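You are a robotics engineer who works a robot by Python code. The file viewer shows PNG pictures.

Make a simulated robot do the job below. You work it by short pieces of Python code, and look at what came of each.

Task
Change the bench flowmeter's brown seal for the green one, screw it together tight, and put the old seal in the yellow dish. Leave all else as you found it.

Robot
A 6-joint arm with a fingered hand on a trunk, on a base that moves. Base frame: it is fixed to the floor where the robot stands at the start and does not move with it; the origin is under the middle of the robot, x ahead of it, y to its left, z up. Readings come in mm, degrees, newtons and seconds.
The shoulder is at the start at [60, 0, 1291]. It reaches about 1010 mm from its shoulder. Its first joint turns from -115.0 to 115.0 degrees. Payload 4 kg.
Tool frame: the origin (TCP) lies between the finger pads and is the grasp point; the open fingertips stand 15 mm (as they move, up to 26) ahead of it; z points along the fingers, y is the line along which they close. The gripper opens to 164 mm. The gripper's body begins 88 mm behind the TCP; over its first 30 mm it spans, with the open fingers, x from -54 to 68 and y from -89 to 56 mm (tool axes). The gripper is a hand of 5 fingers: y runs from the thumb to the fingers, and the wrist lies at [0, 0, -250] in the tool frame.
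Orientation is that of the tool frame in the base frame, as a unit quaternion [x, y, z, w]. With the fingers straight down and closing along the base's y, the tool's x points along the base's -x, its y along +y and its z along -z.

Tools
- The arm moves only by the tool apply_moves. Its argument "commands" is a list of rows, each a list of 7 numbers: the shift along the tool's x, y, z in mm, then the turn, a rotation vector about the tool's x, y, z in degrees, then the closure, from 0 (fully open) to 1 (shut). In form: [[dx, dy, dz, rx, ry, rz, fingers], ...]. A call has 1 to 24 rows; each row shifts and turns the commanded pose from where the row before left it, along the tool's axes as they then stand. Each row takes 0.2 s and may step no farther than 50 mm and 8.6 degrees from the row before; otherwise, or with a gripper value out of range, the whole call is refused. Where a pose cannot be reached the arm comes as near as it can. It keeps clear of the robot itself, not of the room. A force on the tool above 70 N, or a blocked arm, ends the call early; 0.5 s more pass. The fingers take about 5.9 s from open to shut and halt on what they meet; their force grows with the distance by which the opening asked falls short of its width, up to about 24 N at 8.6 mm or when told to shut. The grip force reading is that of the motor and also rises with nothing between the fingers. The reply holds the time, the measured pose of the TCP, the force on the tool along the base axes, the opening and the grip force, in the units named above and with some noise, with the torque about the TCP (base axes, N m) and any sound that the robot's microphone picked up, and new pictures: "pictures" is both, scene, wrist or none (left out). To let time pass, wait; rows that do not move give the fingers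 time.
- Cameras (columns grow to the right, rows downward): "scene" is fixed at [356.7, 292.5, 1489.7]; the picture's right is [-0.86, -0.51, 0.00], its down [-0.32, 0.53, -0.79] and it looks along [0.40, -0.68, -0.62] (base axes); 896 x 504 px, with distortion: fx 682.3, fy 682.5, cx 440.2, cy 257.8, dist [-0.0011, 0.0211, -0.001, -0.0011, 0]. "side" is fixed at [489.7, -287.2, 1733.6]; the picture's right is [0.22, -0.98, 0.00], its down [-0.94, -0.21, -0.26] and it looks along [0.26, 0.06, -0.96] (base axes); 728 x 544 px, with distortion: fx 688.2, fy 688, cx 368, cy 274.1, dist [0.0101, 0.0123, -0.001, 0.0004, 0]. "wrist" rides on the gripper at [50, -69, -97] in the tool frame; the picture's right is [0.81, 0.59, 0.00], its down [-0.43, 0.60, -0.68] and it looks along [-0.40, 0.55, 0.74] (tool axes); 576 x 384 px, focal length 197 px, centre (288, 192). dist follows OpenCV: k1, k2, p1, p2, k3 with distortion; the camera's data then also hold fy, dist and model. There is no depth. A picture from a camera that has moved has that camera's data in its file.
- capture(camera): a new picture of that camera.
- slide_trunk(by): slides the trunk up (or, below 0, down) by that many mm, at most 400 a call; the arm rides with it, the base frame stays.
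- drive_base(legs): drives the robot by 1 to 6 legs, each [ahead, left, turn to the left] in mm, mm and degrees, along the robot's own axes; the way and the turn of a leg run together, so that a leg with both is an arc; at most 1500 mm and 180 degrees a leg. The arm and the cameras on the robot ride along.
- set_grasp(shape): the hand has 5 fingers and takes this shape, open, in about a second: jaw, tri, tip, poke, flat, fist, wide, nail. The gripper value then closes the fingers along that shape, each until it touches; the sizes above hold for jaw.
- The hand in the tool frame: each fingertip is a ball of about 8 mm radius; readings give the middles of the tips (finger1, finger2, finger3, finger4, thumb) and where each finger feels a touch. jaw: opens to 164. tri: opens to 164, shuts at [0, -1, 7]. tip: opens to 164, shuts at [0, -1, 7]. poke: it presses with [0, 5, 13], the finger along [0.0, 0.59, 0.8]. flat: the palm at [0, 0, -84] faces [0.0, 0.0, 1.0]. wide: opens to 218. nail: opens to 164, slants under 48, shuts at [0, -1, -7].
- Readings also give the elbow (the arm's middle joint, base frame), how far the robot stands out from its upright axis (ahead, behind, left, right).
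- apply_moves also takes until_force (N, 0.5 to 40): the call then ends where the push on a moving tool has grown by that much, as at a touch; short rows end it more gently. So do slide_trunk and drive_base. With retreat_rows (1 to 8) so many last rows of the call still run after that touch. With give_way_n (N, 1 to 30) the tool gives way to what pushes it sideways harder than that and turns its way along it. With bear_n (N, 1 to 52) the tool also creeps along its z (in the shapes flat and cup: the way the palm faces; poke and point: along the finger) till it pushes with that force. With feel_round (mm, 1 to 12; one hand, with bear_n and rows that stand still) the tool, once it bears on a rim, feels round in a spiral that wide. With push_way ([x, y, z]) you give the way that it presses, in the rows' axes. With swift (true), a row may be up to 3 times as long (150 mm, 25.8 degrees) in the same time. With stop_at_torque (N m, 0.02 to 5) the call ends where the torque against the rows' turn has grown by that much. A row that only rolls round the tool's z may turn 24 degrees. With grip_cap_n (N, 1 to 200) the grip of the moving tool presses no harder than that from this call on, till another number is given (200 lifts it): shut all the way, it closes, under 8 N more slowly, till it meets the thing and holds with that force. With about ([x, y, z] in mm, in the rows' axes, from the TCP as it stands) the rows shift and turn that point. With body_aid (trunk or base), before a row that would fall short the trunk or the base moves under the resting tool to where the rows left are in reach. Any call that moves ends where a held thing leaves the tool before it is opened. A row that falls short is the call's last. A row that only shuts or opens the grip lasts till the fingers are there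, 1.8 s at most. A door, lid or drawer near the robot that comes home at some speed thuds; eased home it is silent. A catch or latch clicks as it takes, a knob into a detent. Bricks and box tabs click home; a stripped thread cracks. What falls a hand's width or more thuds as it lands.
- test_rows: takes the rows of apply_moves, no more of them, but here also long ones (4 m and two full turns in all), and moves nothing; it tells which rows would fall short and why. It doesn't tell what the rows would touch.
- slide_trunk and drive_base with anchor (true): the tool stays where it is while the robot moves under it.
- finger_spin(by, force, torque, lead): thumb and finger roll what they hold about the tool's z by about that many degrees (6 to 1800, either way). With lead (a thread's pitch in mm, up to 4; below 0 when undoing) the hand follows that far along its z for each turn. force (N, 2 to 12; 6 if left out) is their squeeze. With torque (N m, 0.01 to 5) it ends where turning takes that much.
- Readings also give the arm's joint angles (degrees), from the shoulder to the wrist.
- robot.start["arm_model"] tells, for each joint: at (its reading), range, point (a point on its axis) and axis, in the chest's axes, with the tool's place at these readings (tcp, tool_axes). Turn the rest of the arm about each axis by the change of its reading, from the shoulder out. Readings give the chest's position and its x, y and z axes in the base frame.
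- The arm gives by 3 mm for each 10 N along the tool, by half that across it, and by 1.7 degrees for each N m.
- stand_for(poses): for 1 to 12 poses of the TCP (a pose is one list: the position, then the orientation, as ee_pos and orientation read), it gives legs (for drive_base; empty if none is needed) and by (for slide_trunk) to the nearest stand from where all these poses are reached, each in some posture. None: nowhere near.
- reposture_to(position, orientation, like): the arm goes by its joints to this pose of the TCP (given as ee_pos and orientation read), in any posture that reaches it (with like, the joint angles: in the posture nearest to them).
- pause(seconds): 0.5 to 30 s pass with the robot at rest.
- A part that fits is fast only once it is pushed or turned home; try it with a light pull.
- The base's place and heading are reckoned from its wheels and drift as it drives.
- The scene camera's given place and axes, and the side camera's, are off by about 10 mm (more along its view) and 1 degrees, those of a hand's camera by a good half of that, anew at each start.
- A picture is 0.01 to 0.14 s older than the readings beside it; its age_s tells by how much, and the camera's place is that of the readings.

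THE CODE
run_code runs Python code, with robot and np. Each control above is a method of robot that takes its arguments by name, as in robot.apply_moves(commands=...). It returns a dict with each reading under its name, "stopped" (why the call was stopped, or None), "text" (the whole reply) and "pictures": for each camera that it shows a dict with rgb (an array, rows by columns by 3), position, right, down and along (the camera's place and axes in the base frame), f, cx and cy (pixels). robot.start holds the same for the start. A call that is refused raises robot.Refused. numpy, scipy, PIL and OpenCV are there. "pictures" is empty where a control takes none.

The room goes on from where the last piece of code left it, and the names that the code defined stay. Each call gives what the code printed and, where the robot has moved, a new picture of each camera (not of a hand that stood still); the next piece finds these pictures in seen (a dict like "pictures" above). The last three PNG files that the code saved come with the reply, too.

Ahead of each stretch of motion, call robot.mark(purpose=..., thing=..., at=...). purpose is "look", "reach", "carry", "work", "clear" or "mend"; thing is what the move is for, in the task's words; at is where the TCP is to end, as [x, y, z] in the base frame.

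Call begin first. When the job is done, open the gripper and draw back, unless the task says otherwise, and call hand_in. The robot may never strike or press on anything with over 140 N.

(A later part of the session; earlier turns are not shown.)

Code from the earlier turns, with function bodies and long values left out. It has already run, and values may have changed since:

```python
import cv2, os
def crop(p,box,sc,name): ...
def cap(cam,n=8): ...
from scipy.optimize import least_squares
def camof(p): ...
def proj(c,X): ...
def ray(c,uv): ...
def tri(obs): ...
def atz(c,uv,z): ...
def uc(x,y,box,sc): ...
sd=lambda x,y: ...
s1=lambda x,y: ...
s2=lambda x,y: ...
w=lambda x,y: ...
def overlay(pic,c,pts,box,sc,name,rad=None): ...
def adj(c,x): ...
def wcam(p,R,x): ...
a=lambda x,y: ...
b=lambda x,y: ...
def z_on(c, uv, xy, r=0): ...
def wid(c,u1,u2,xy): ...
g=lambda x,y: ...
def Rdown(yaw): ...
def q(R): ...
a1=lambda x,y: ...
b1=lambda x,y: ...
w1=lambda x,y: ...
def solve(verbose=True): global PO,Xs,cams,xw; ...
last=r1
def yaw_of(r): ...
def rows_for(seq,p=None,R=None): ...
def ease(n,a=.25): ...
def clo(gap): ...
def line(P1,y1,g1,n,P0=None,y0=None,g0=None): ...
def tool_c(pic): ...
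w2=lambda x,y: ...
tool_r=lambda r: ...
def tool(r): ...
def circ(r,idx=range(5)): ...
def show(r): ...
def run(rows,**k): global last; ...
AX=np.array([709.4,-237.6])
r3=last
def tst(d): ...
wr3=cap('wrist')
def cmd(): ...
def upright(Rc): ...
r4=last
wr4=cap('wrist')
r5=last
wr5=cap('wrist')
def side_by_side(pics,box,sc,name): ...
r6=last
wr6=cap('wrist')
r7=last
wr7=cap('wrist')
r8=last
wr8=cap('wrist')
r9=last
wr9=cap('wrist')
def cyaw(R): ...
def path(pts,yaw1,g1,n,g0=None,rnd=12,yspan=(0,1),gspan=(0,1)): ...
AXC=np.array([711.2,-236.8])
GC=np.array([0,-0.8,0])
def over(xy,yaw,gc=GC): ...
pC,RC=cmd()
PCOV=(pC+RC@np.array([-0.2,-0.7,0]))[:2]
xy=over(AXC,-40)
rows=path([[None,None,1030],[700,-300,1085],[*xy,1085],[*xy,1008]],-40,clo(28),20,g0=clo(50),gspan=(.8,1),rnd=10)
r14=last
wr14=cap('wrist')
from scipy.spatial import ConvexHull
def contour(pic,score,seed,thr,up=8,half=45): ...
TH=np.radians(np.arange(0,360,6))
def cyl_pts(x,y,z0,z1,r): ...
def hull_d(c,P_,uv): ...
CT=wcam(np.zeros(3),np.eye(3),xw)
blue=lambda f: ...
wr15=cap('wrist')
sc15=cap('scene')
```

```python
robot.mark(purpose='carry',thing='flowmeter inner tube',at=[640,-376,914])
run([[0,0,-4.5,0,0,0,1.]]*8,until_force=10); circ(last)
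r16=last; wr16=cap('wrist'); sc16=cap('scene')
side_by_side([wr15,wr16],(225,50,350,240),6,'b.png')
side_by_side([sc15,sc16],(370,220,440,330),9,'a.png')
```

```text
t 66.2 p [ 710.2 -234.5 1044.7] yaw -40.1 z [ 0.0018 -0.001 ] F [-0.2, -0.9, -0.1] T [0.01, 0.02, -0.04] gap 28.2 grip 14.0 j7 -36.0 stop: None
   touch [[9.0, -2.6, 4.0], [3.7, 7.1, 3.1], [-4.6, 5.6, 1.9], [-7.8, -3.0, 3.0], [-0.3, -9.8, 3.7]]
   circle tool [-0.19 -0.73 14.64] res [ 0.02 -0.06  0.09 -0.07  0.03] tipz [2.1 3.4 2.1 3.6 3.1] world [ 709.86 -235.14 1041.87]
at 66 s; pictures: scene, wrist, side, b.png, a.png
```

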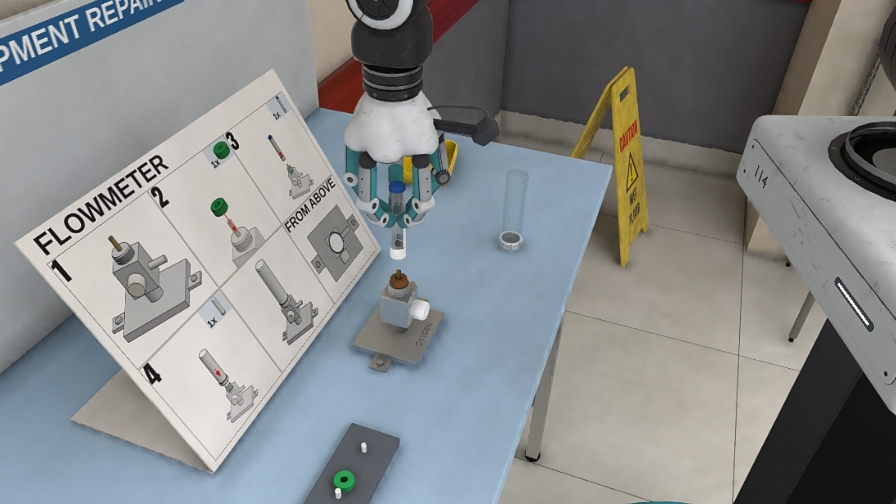

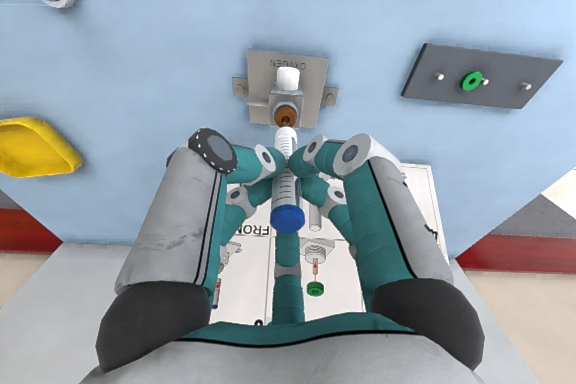

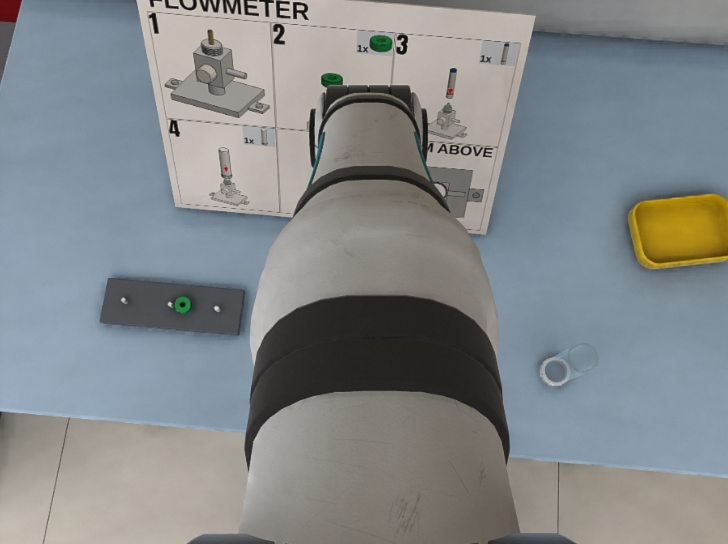

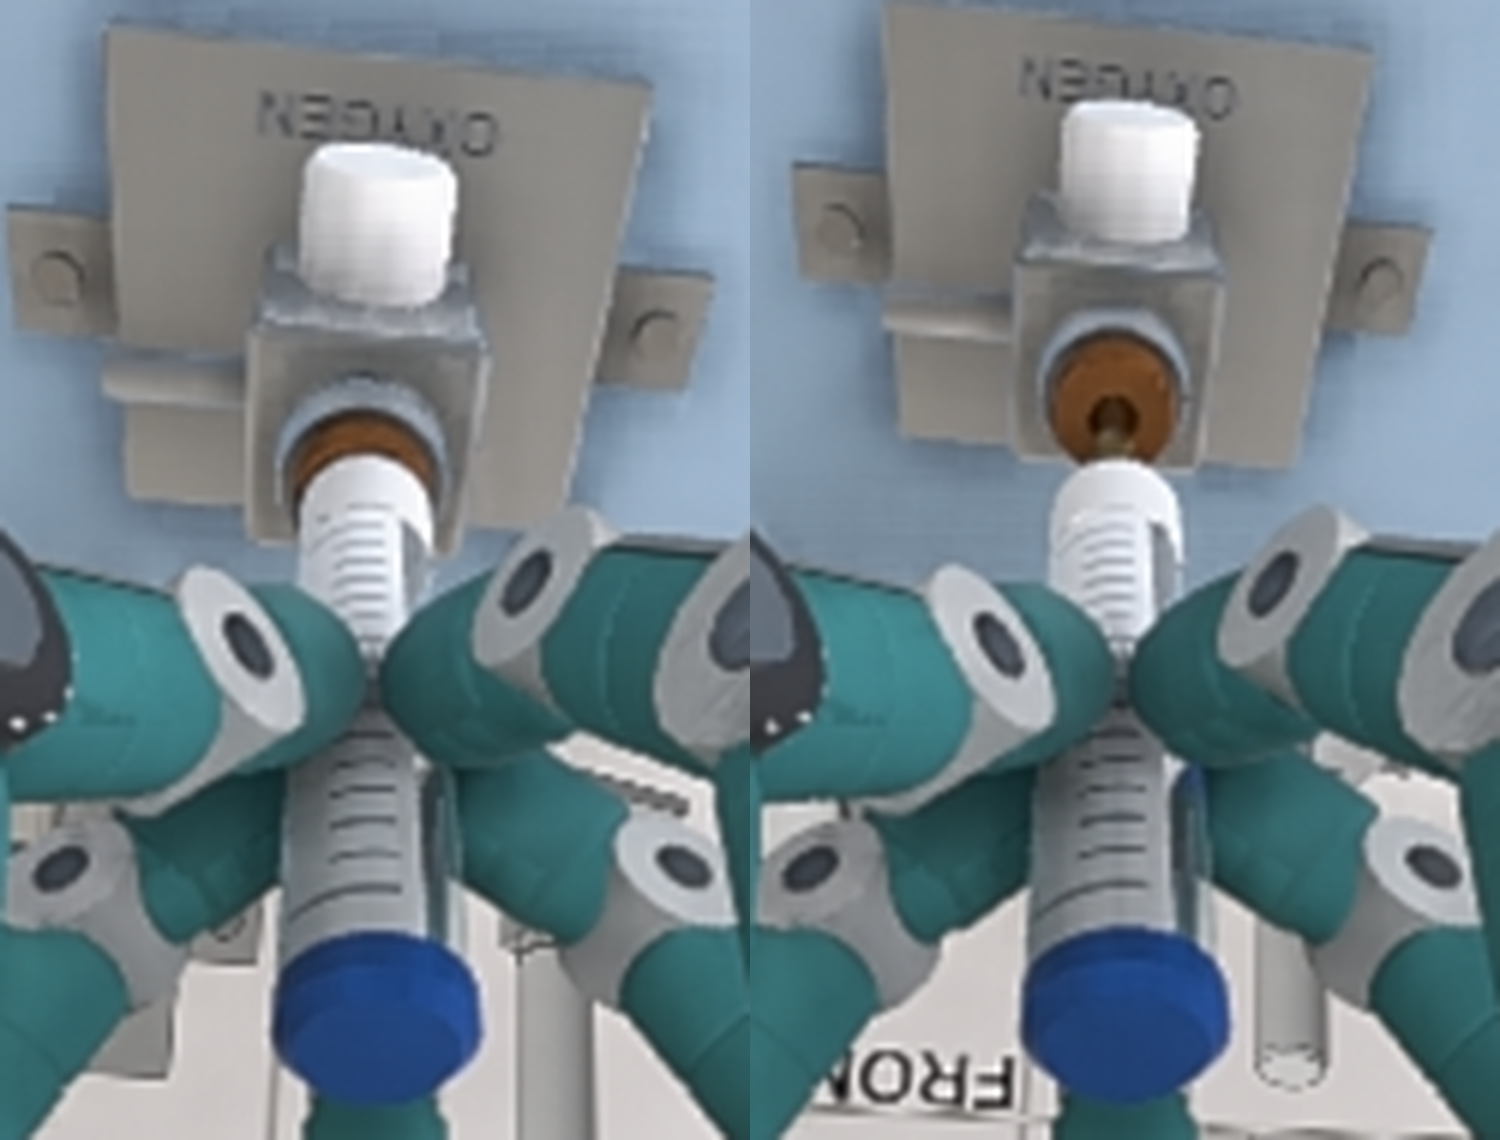

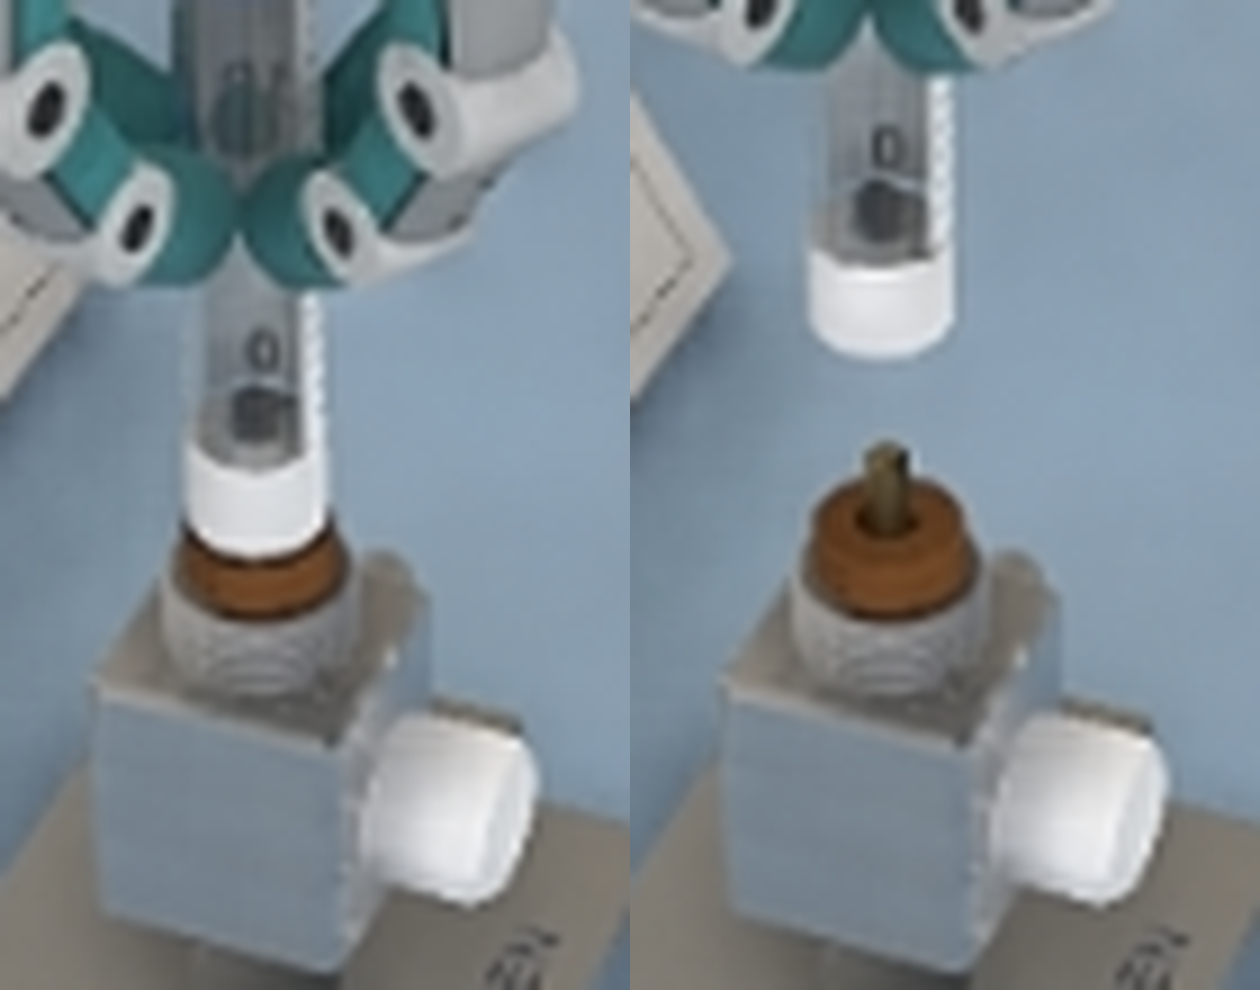

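```python
rows=path([[690,-280,1044],[640,-376,955],[640,-376,920]],None,1.,11,rnd=12)
run(rows)
run([[0,0,1.5,0,0,0,1.]]*9,until_force=2.); circ(last); print(cmd()[0])
r17=last; wr17=cap('wrist'); sc17=cap('scene')
crop(sc17,(450,180,560,330),6,'a.png')
side_by_side([wr16,wr17],(245,100,330,240),6,'b.png')
```

```text
t 68.9 p [ 638.7 -376.1  917.2] yaw -40.1 z [-0.0016 -0.0015] F [1.1, 0.0, 0.9] T [-0.01, 0.0, -0.01] gap 28.0 grip 14.2 j7 -53.3 stop: None
   touch [[8.7, -3.3, 3.5], [5.7, 5.7, 2.5], [-5.0, 5.6, 2.0], [-7.1, -3.4, 2.7], [-0.5, -9.0, 2.3]]
t 70.6 p [ 640.  -376.8  912.9] yaw -40.1 z [-0.0019 -0.0021] F [0.8, -0.1, 0.1] T [-0.02, 0.0, -0.04] gap 28.2 grip 14.2 j7 -53.3 stop: stopped in row 6: the force on the tool changed by as much as was asked; the commanded pose now lies on the row's line, as far along as the tool got
   touch [[8.8, -2.9, 4.0], [5.7, 6.5, 2.8], [-4.9, 6.3, 2.3], [-8.6, -3.1, 2.7], [-0.3, -9.1, 3.2]]
   stopped in row 6 the force on the tool changed by as much as was asked; the commanded pose now lies on the row's line, as far along as the tool got
   circle tool [ 0.16 -0.55 14.31] res [-0.28 -0.09  0.47 -0.63  0.54] tipz [3.4 3.4 2.1 3.1 3.1] world [ 639.55 -377.13  909.88]
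[ 640.14988683 -376.00022634  914.09499999]
at 71 s; pictures: scene, wrist, side, a.png, b.png
```

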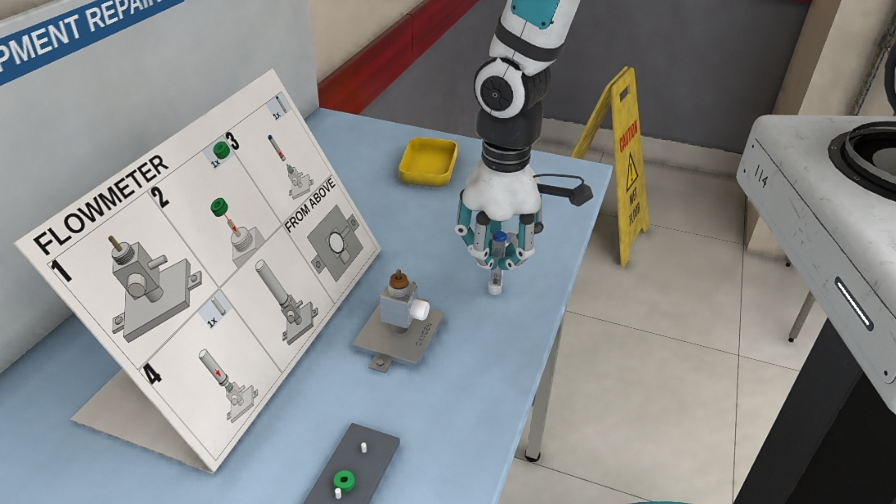

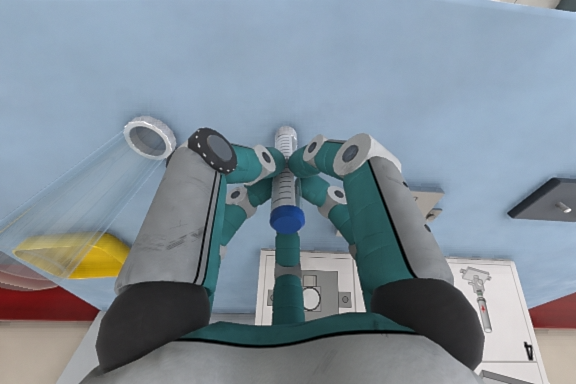

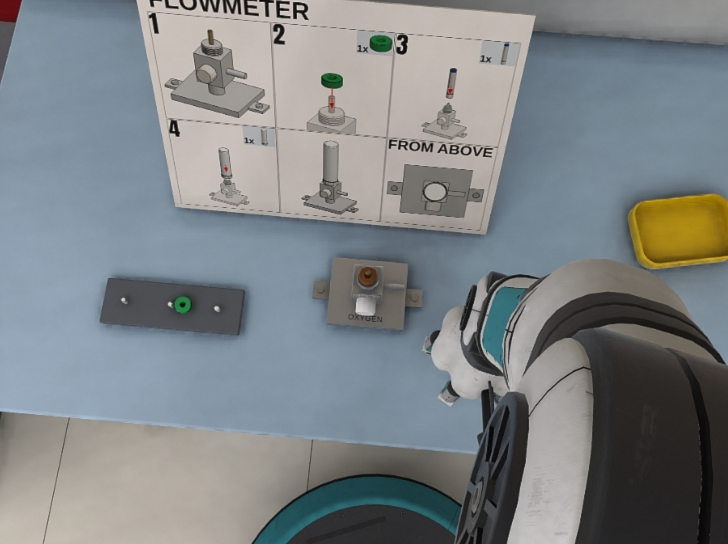

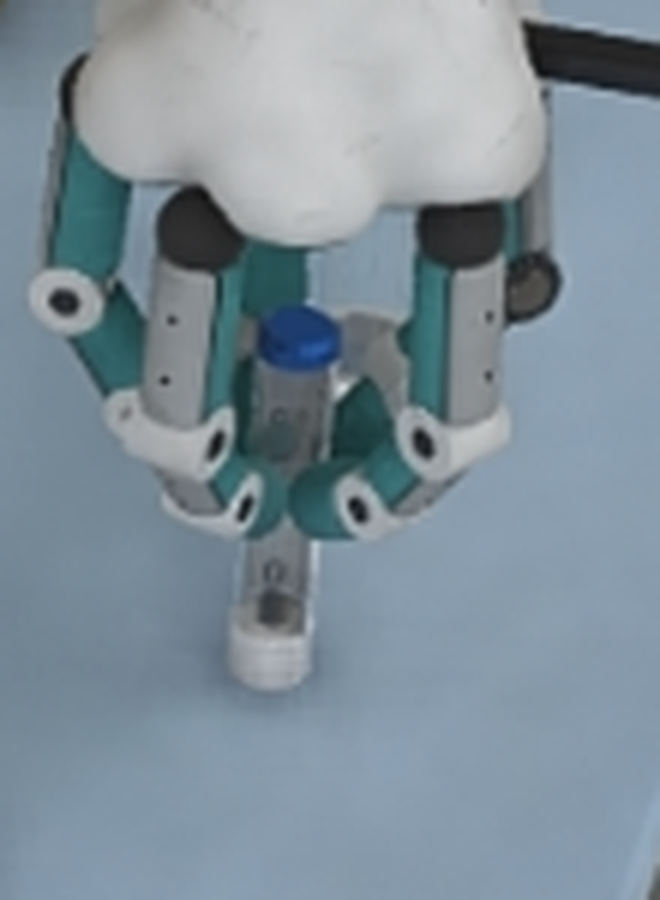

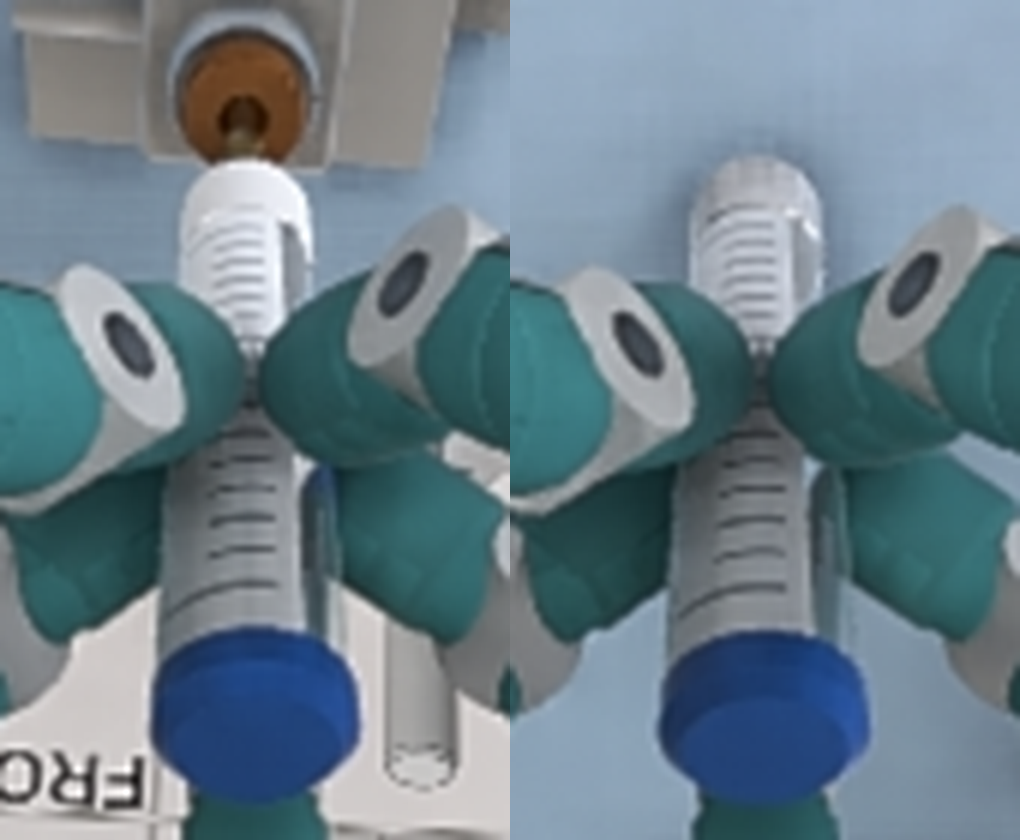

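```python
PT_cmd=cmd()[0]
robot.mark(purpose='clear',thing='flowmeter inner tube',at=[640,-376,980])
run([[0,0,0,0,0,0,clo(34)]])
r18=last; wr18=cap('wrist'); sc18=cap('scene')
side_by_side([sc17,sc18],(460,215,540,305),8,'a.png')
side_by_side([wr17,wr18],(245,100,330,240),6,'b.png')
```

```text
t 71.7 p [ 639.3 -376.5  913.3] yaw -40.0 z [ 0.0003 -0.0005] F [-0.2, 0.2, -1.3] T [0.01, -0.02, 0.0] gap 32.5 grip 0.0 j7 -53.3 stop: None
   mean force [0.1, 0.26, 0.8]
at 72 s; pictures: scene, wrist, side, a.png, b.png
```

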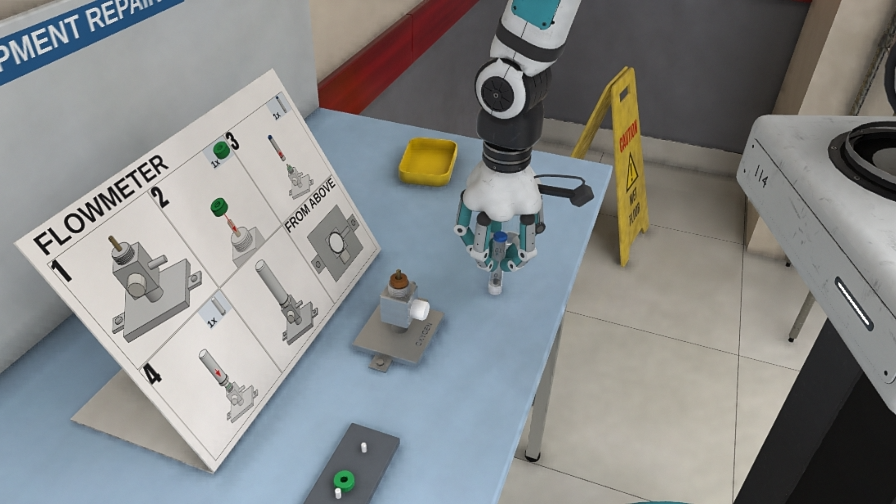

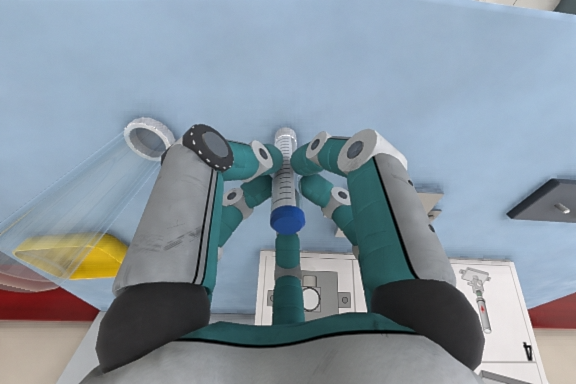

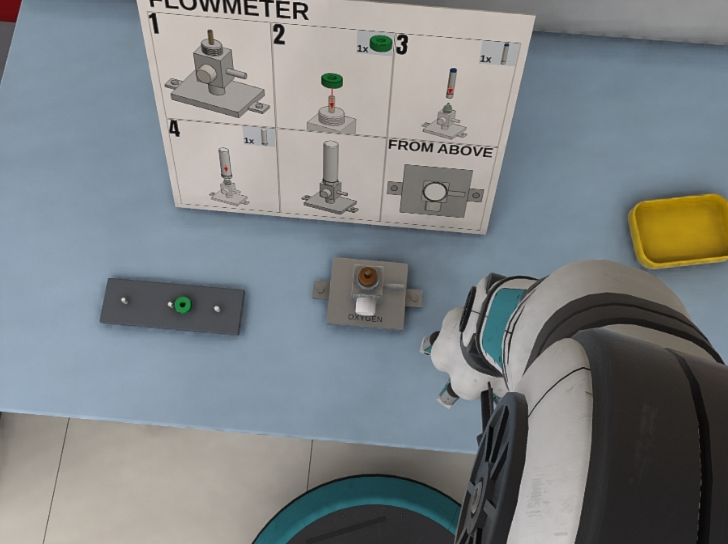

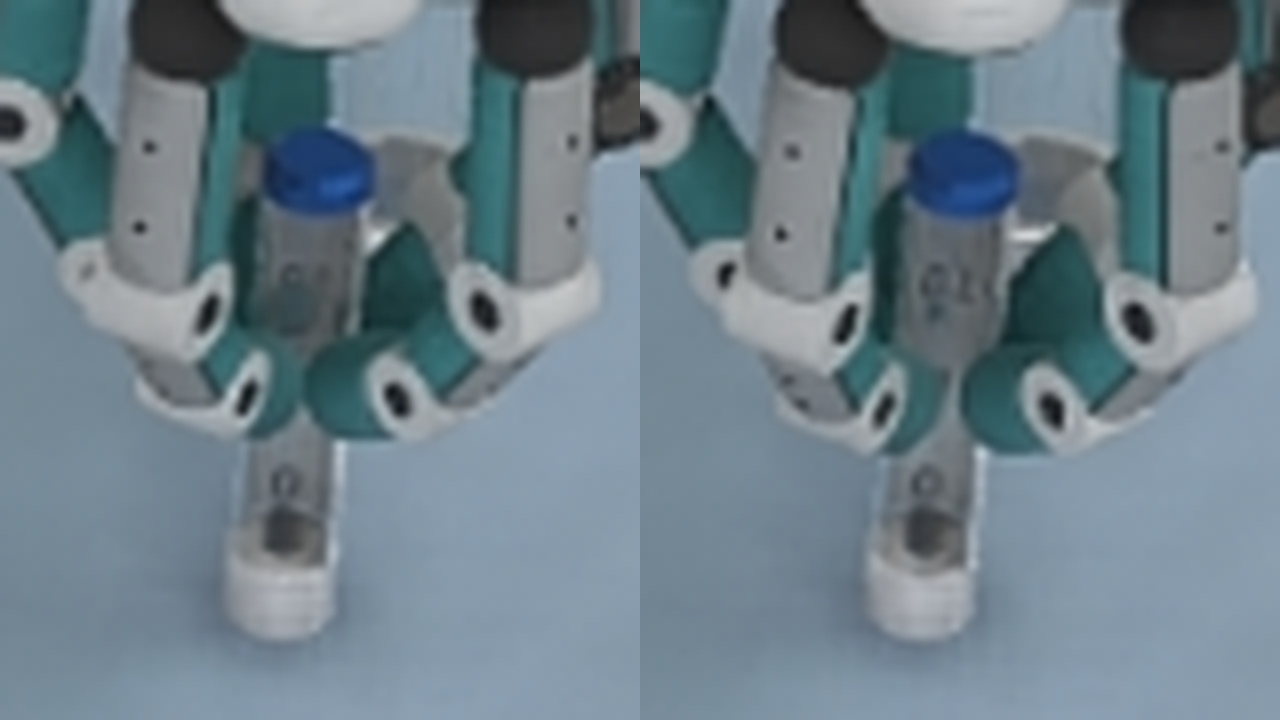

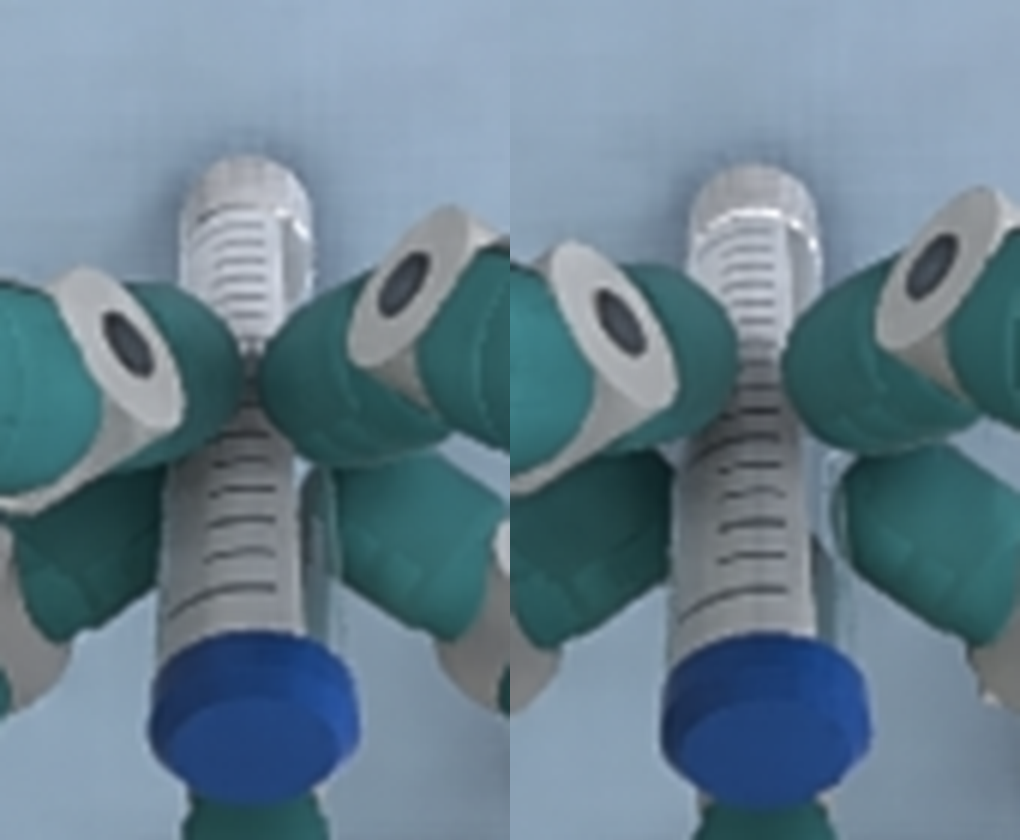

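```python
circ(last)
robot.mark(purpose='reach',thing='brown seal',at=[711,-237,944])
xy=over(AXC,-40)
rows=path([[None,None,1005],[*xy,1005]],-40,clo(75),12,g0=clo(40),gspan=(0,.6),rnd=10)
print(np.round(rows,1))
run(rows)
last=robot.set_grasp(shape='nail'); show(last); print(last['text'])
r19=last; wr19=cap('wrist'); sc19=cap('scene')
crop(sc19,(290,120,540,340),5,'a.png')
```

```text
circle tool [ 0.27 -0.92 17.33] res [-0.54  0.01  0.63 -0.95  0.85] tipz [3.6 3.5 2.2 2.7 2.6] world [ 638.52 -377.07  910.4 ]
[[  0.    0.   -4.6   0.   -0.   -0.    0.7]
 [  0.    0.  -13.8   0.    0.   -0.    0.7]
 [  0.    0.  -23.    0.    0.   -0.    0.7]
 [  0.    0.  -27.5   0.    0.   -0.    0.6]
 [  1.6   7.1 -20.3   0.    0.   -0.    0.6]
 [  5.8  25.1  -1.8   0.    0.   -0.    0.6]
 [  6.2  26.9  -0.    0.    0.   -0.    0.5]
 [  6.2  26.9   0.    0.    0.   -0.    0.5]
 [  6.2  26.9   0.    0.    0.   -0.    0.5]
 [  5.1  22.4   0.    0.    0.   -0.    0.5]
 [  3.1  13.4   0.    0.    0.   -0.    0.5]
 [  1.    4.5   0.    0.    0.   -0.    0.5]]
t 74.4 p [ 709.7 -235.3 1005. ] yaw -40.2 z [-0.001  -0.0031] F [-0.8, -0.6, 0.8] T [-0.05, -0.02, 0.0] gap 74.0 grip 0.1 j7 -35.9 stop: None
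t 75.3 p [ 709.5 -236.5 1003.1] yaw -40.1 z [-0.0014 -0.0011] F [-1.2, 0.7, -0.2] T [0.03, -0.05, 0.01] gap 160.1 grip 0.0 j7 -36.1 stop: None
t: 75.3
ee_pos: [711.7, -237.1, 1003.3]
orientation: [0.343, 0.939, -0.001, 0.0]
wrist_force: [-1.2, 0.7, -0.2]
torque: [0.03, -0.05, 0.01]
finger_gap: 160.1
grasp_force: 0.0
shape: nail
fingertips: [[104.3, -34.7, -5.0], [52.1, 72.3, 7.1], [-51.8, 72.5, 7.5], [-105.4, -33.8, -4.7], [-0.1, -88.7, 6.4]]
joint angles: [16.0, 32.5, 0.0, 113.3, -0.1, 34.2, -36.1]
elbow: [460.4, -299.6, 1565.2]
trunk travel left (down, up): [-819.0, 171.0]
robot x, y, heading: [189.4, -379.9, 29.8]
stands out: [621.0, 322.0, 308.0, 308.0]
chest position: [191.3, -379.1, 1291.1]
chest axes: [[0.8685, 0.4956, -0.0015], [-0.4956, 0.8685, -0.0003], [0.0011, 0.001, 1.0]]
at 75 s; pictures: scene, wrist, side, a.png
```

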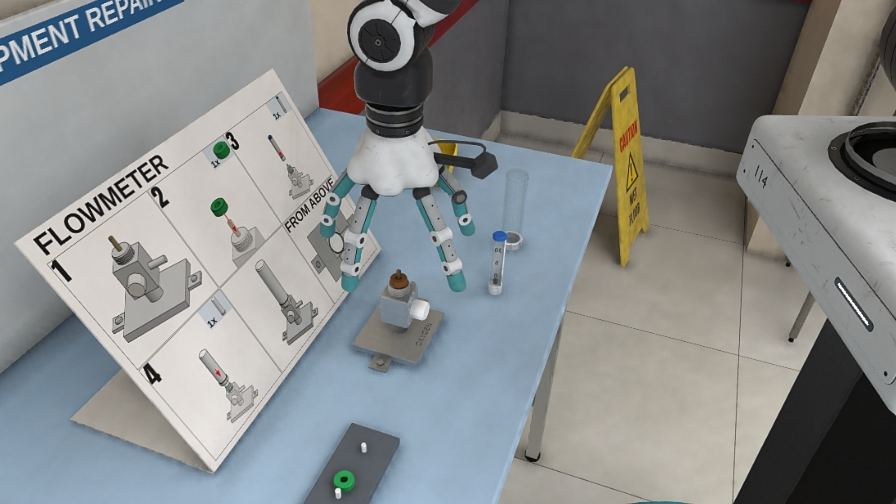

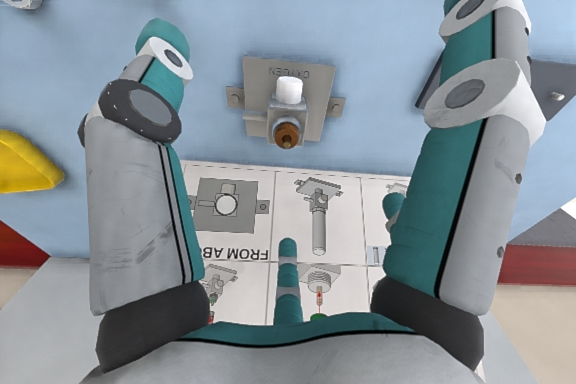

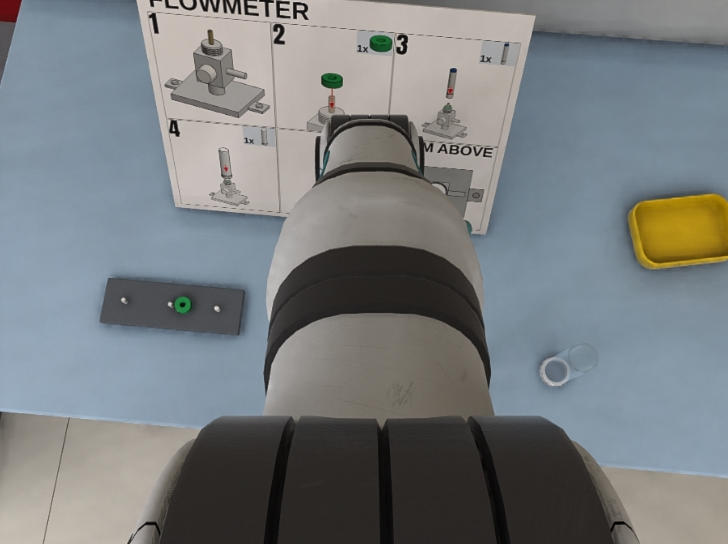

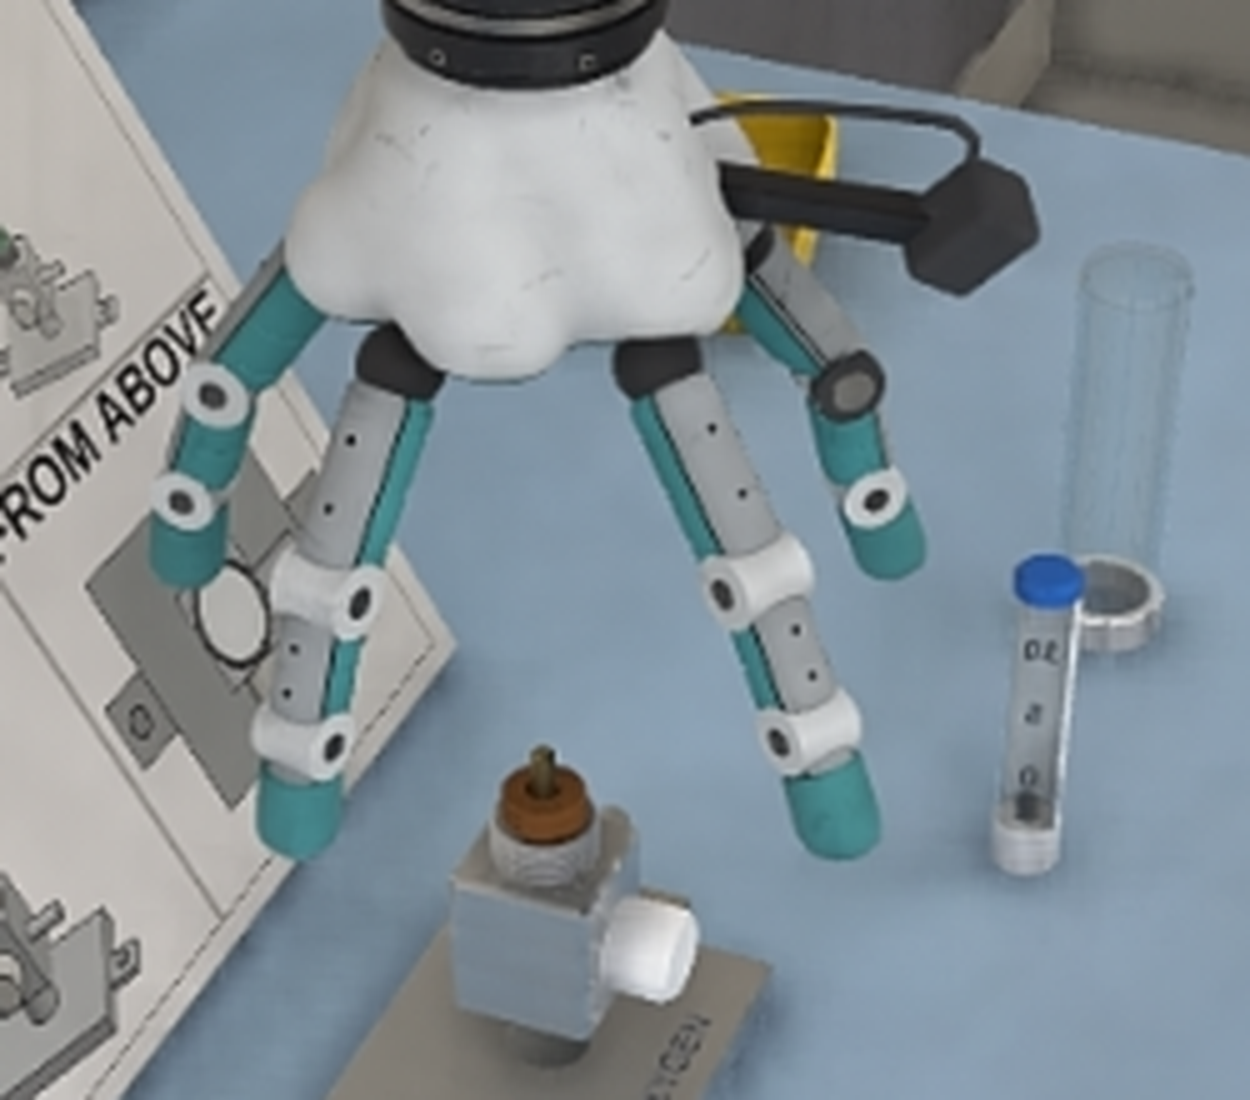

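```python
rows=path([[None,None,964]],None,clo(34),23,g0=0.05)
run(rows); print(last['fingertips']); circ(last,[1,2,4])
r20=last; wr20=cap('wrist'); sc20=cap('scene')
crop(sc20,(340,210,460,330),9,'a.png')
crop(wr20,(215,80,365,220),7,'b.png')
```

```text
t 82.7 p [ 710.4 -234.8  963.9] yaw -40.2 z [ 0.0008 -0.0015] F [0.2, -0.8, 0.4] T [0.05, -0.02, 0.01] gap 34.2 grip 0.1 j7 -36.1 stop: None
[[112.5, -36.8, -11.1], [13.7, 20.5, -7.2], [-13.6, 19.7, -8.0], [-110.4, -36.2, -9.2], [-0.4, -24.8, -8.6]]
   circle tool [ 0.65 -0.28 24.54] res [-0. -0. -0.] tipz [-7.2 -8.  -8.6] world [ 709.73 -234.63  971.87]
at 83 s; pictures: scene, wrist, side, a.png, b.png
```

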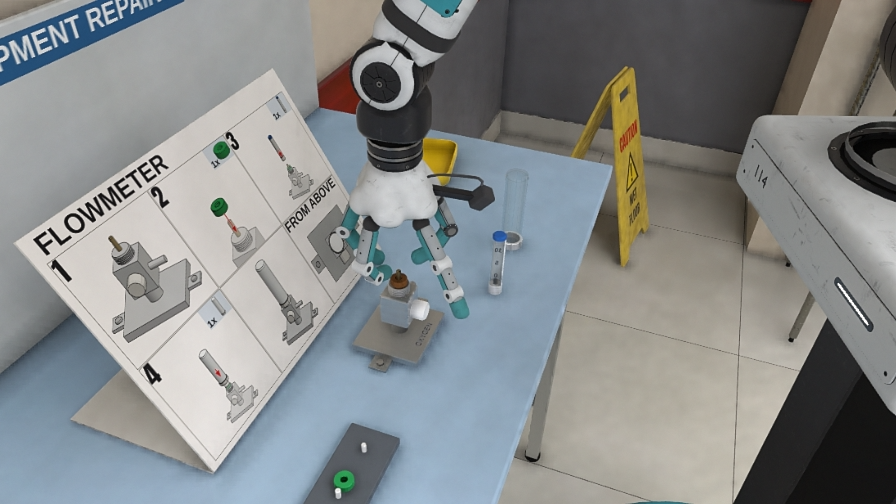

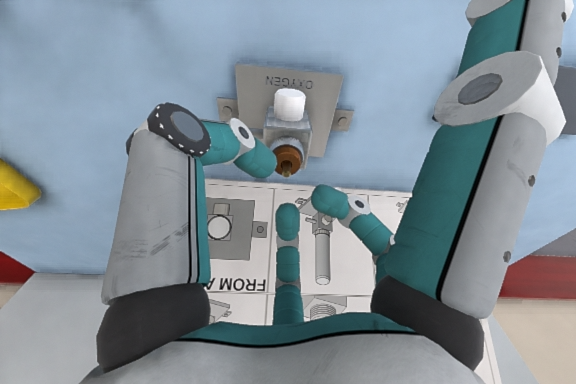

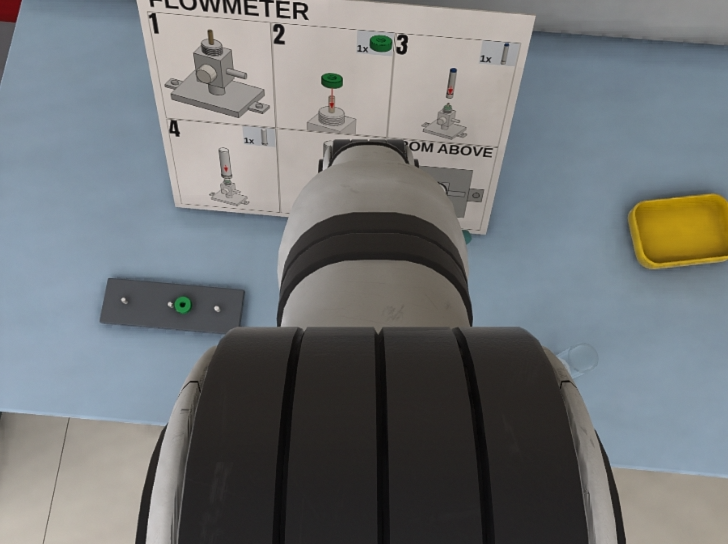

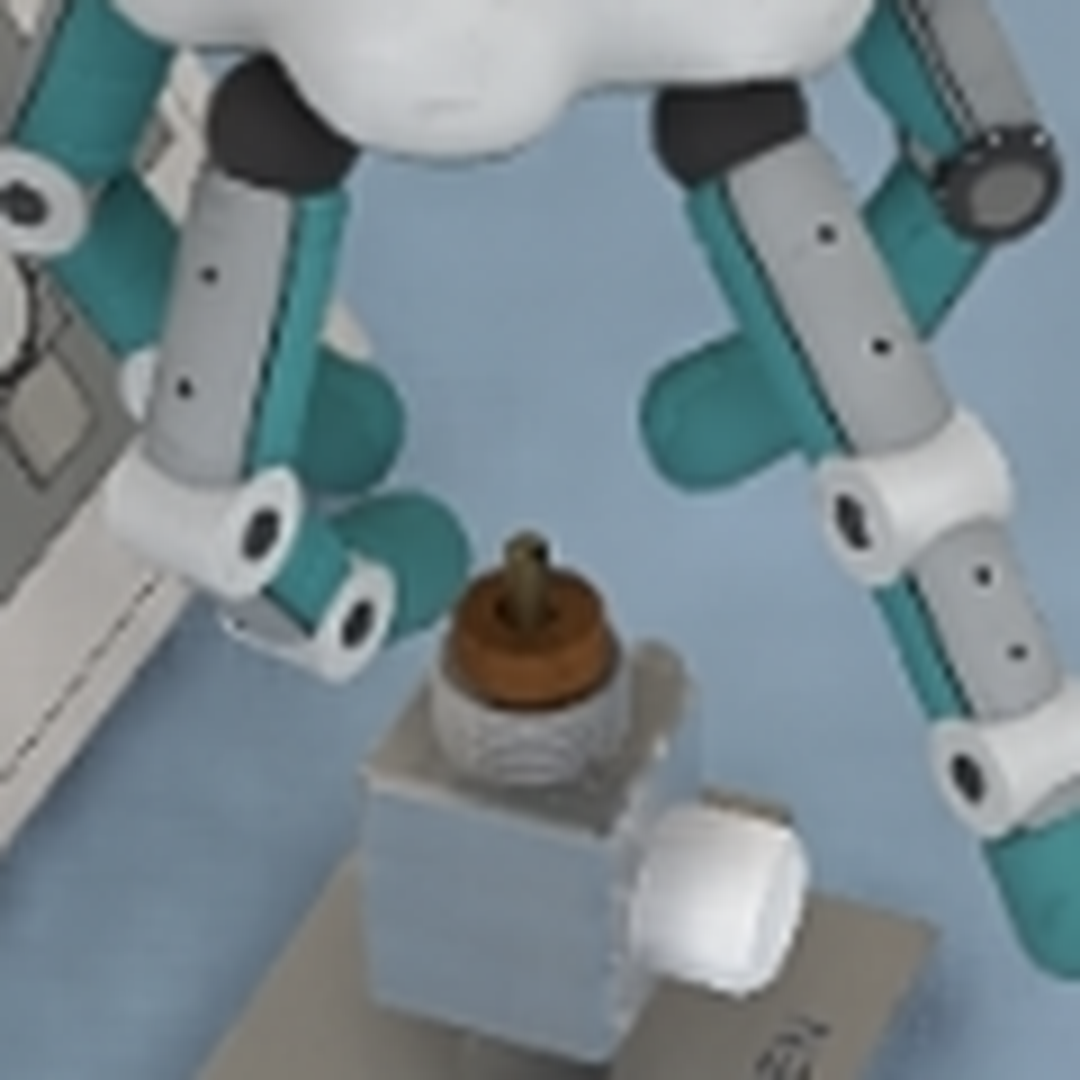

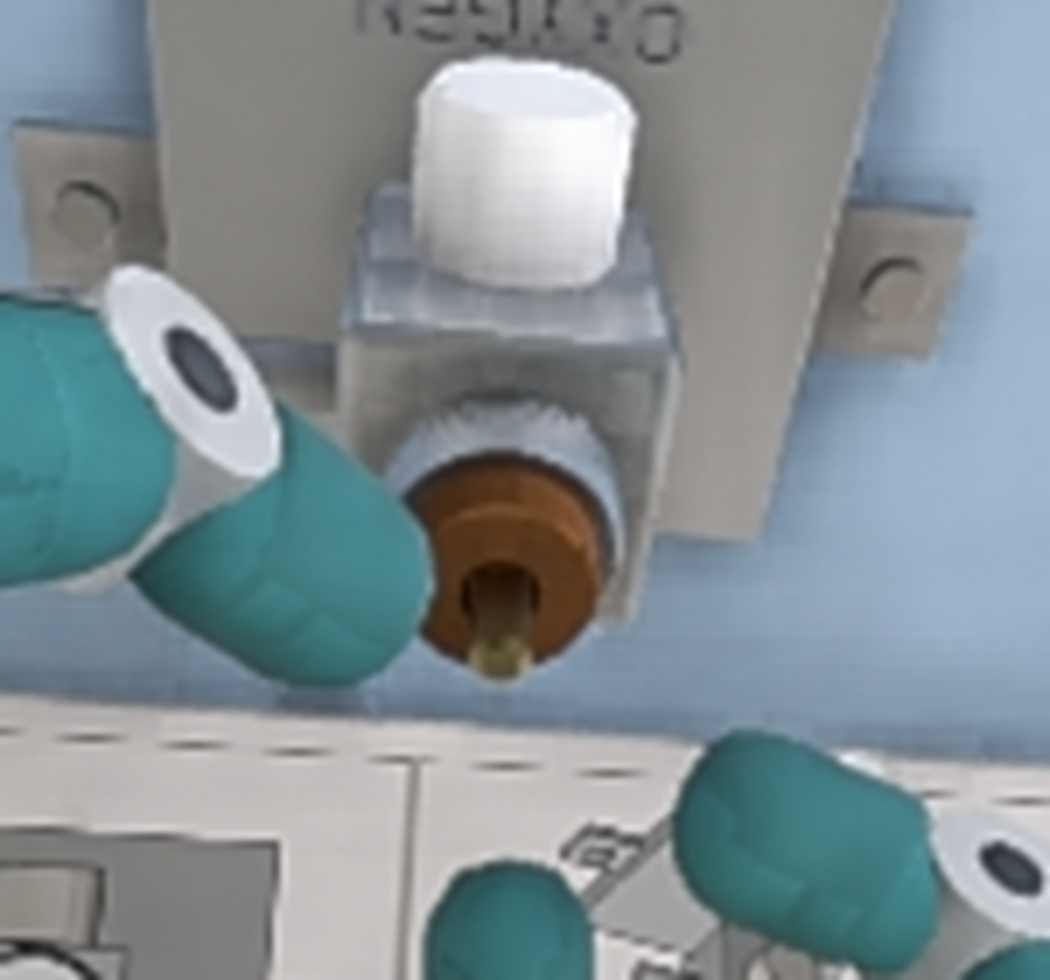

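```python
c=cams['sc']
k=lambda x,y: uc(x,y,(340,210),9); kw=lambda x,y: uc(x,y,(215,80),7)
print('seal top z',z_on(c,k(527,607),AX),'pin top',z_on(c,k(526,547),AX),'seal bottom',z_on(c,k(530,710),AX,10.7),'pin dia',wid(c,k(505,560),k(548,560),AX),'boss',wid(c,k(431,700),k(632,700),AX))
p,R=tool(r20)
for z in (15,16,17,18,19): print(z,atz(CT,kw(500,597),z).round(2),atz(CT,kw(500,500),z).round(2),atz(CT,kw(599,597),z).round(2))
for z in (4,5,6,7,8): print('pin',z,atz(CT,kw(500,657),z).round(2))
overlay(sc20,c,p+np.array(r20['fingertips'])@R.T,(340,210,460,330),9,'a.png',8)
overlay(wr20,CT,np.array(r20['fingertips']),(215,100,365,240),7,'b.png',8)
```

```text
seal top z 947.2369766728306 pin top 957.6772830481801 seal bottom 938.1311761939693 pin dia 5.751707420009213 boss 27.387399508800453
15 [ 1.65 -2.53 15.  ] [  8.18 -11.44  15.  ] [ 9.6   3.32 15.  ]
16 [ 1.24 -1.96 16.  ] [  7.83 -10.95  16.  ] [ 9.25  3.94 16.  ]
17 [ 0.82 -1.39 17.  ] [  7.48 -10.46  17.  ] [ 8.91  4.56 17.  ]
18 [ 0.41 -0.82 18.  ] [ 7.12 -9.97 18.  ] [ 8.57  5.18 18.  ]
19 [ 0.   -0.25 19.  ] [ 6.77 -9.49 19.  ] [ 8.23  5.8  19.  ]
pin 4 [ 2.16 -3.32  4.  ]
pin 5 [ 1.71 -2.7   5.  ]
pin 6 [ 1.26 -2.07  6.  ]
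pin 7 [ 0.81 -1.45  7.  ]
pin 8 [ 0.36 -0.83  8.  ]
at 83 s; pictures: a.png, b.png
```

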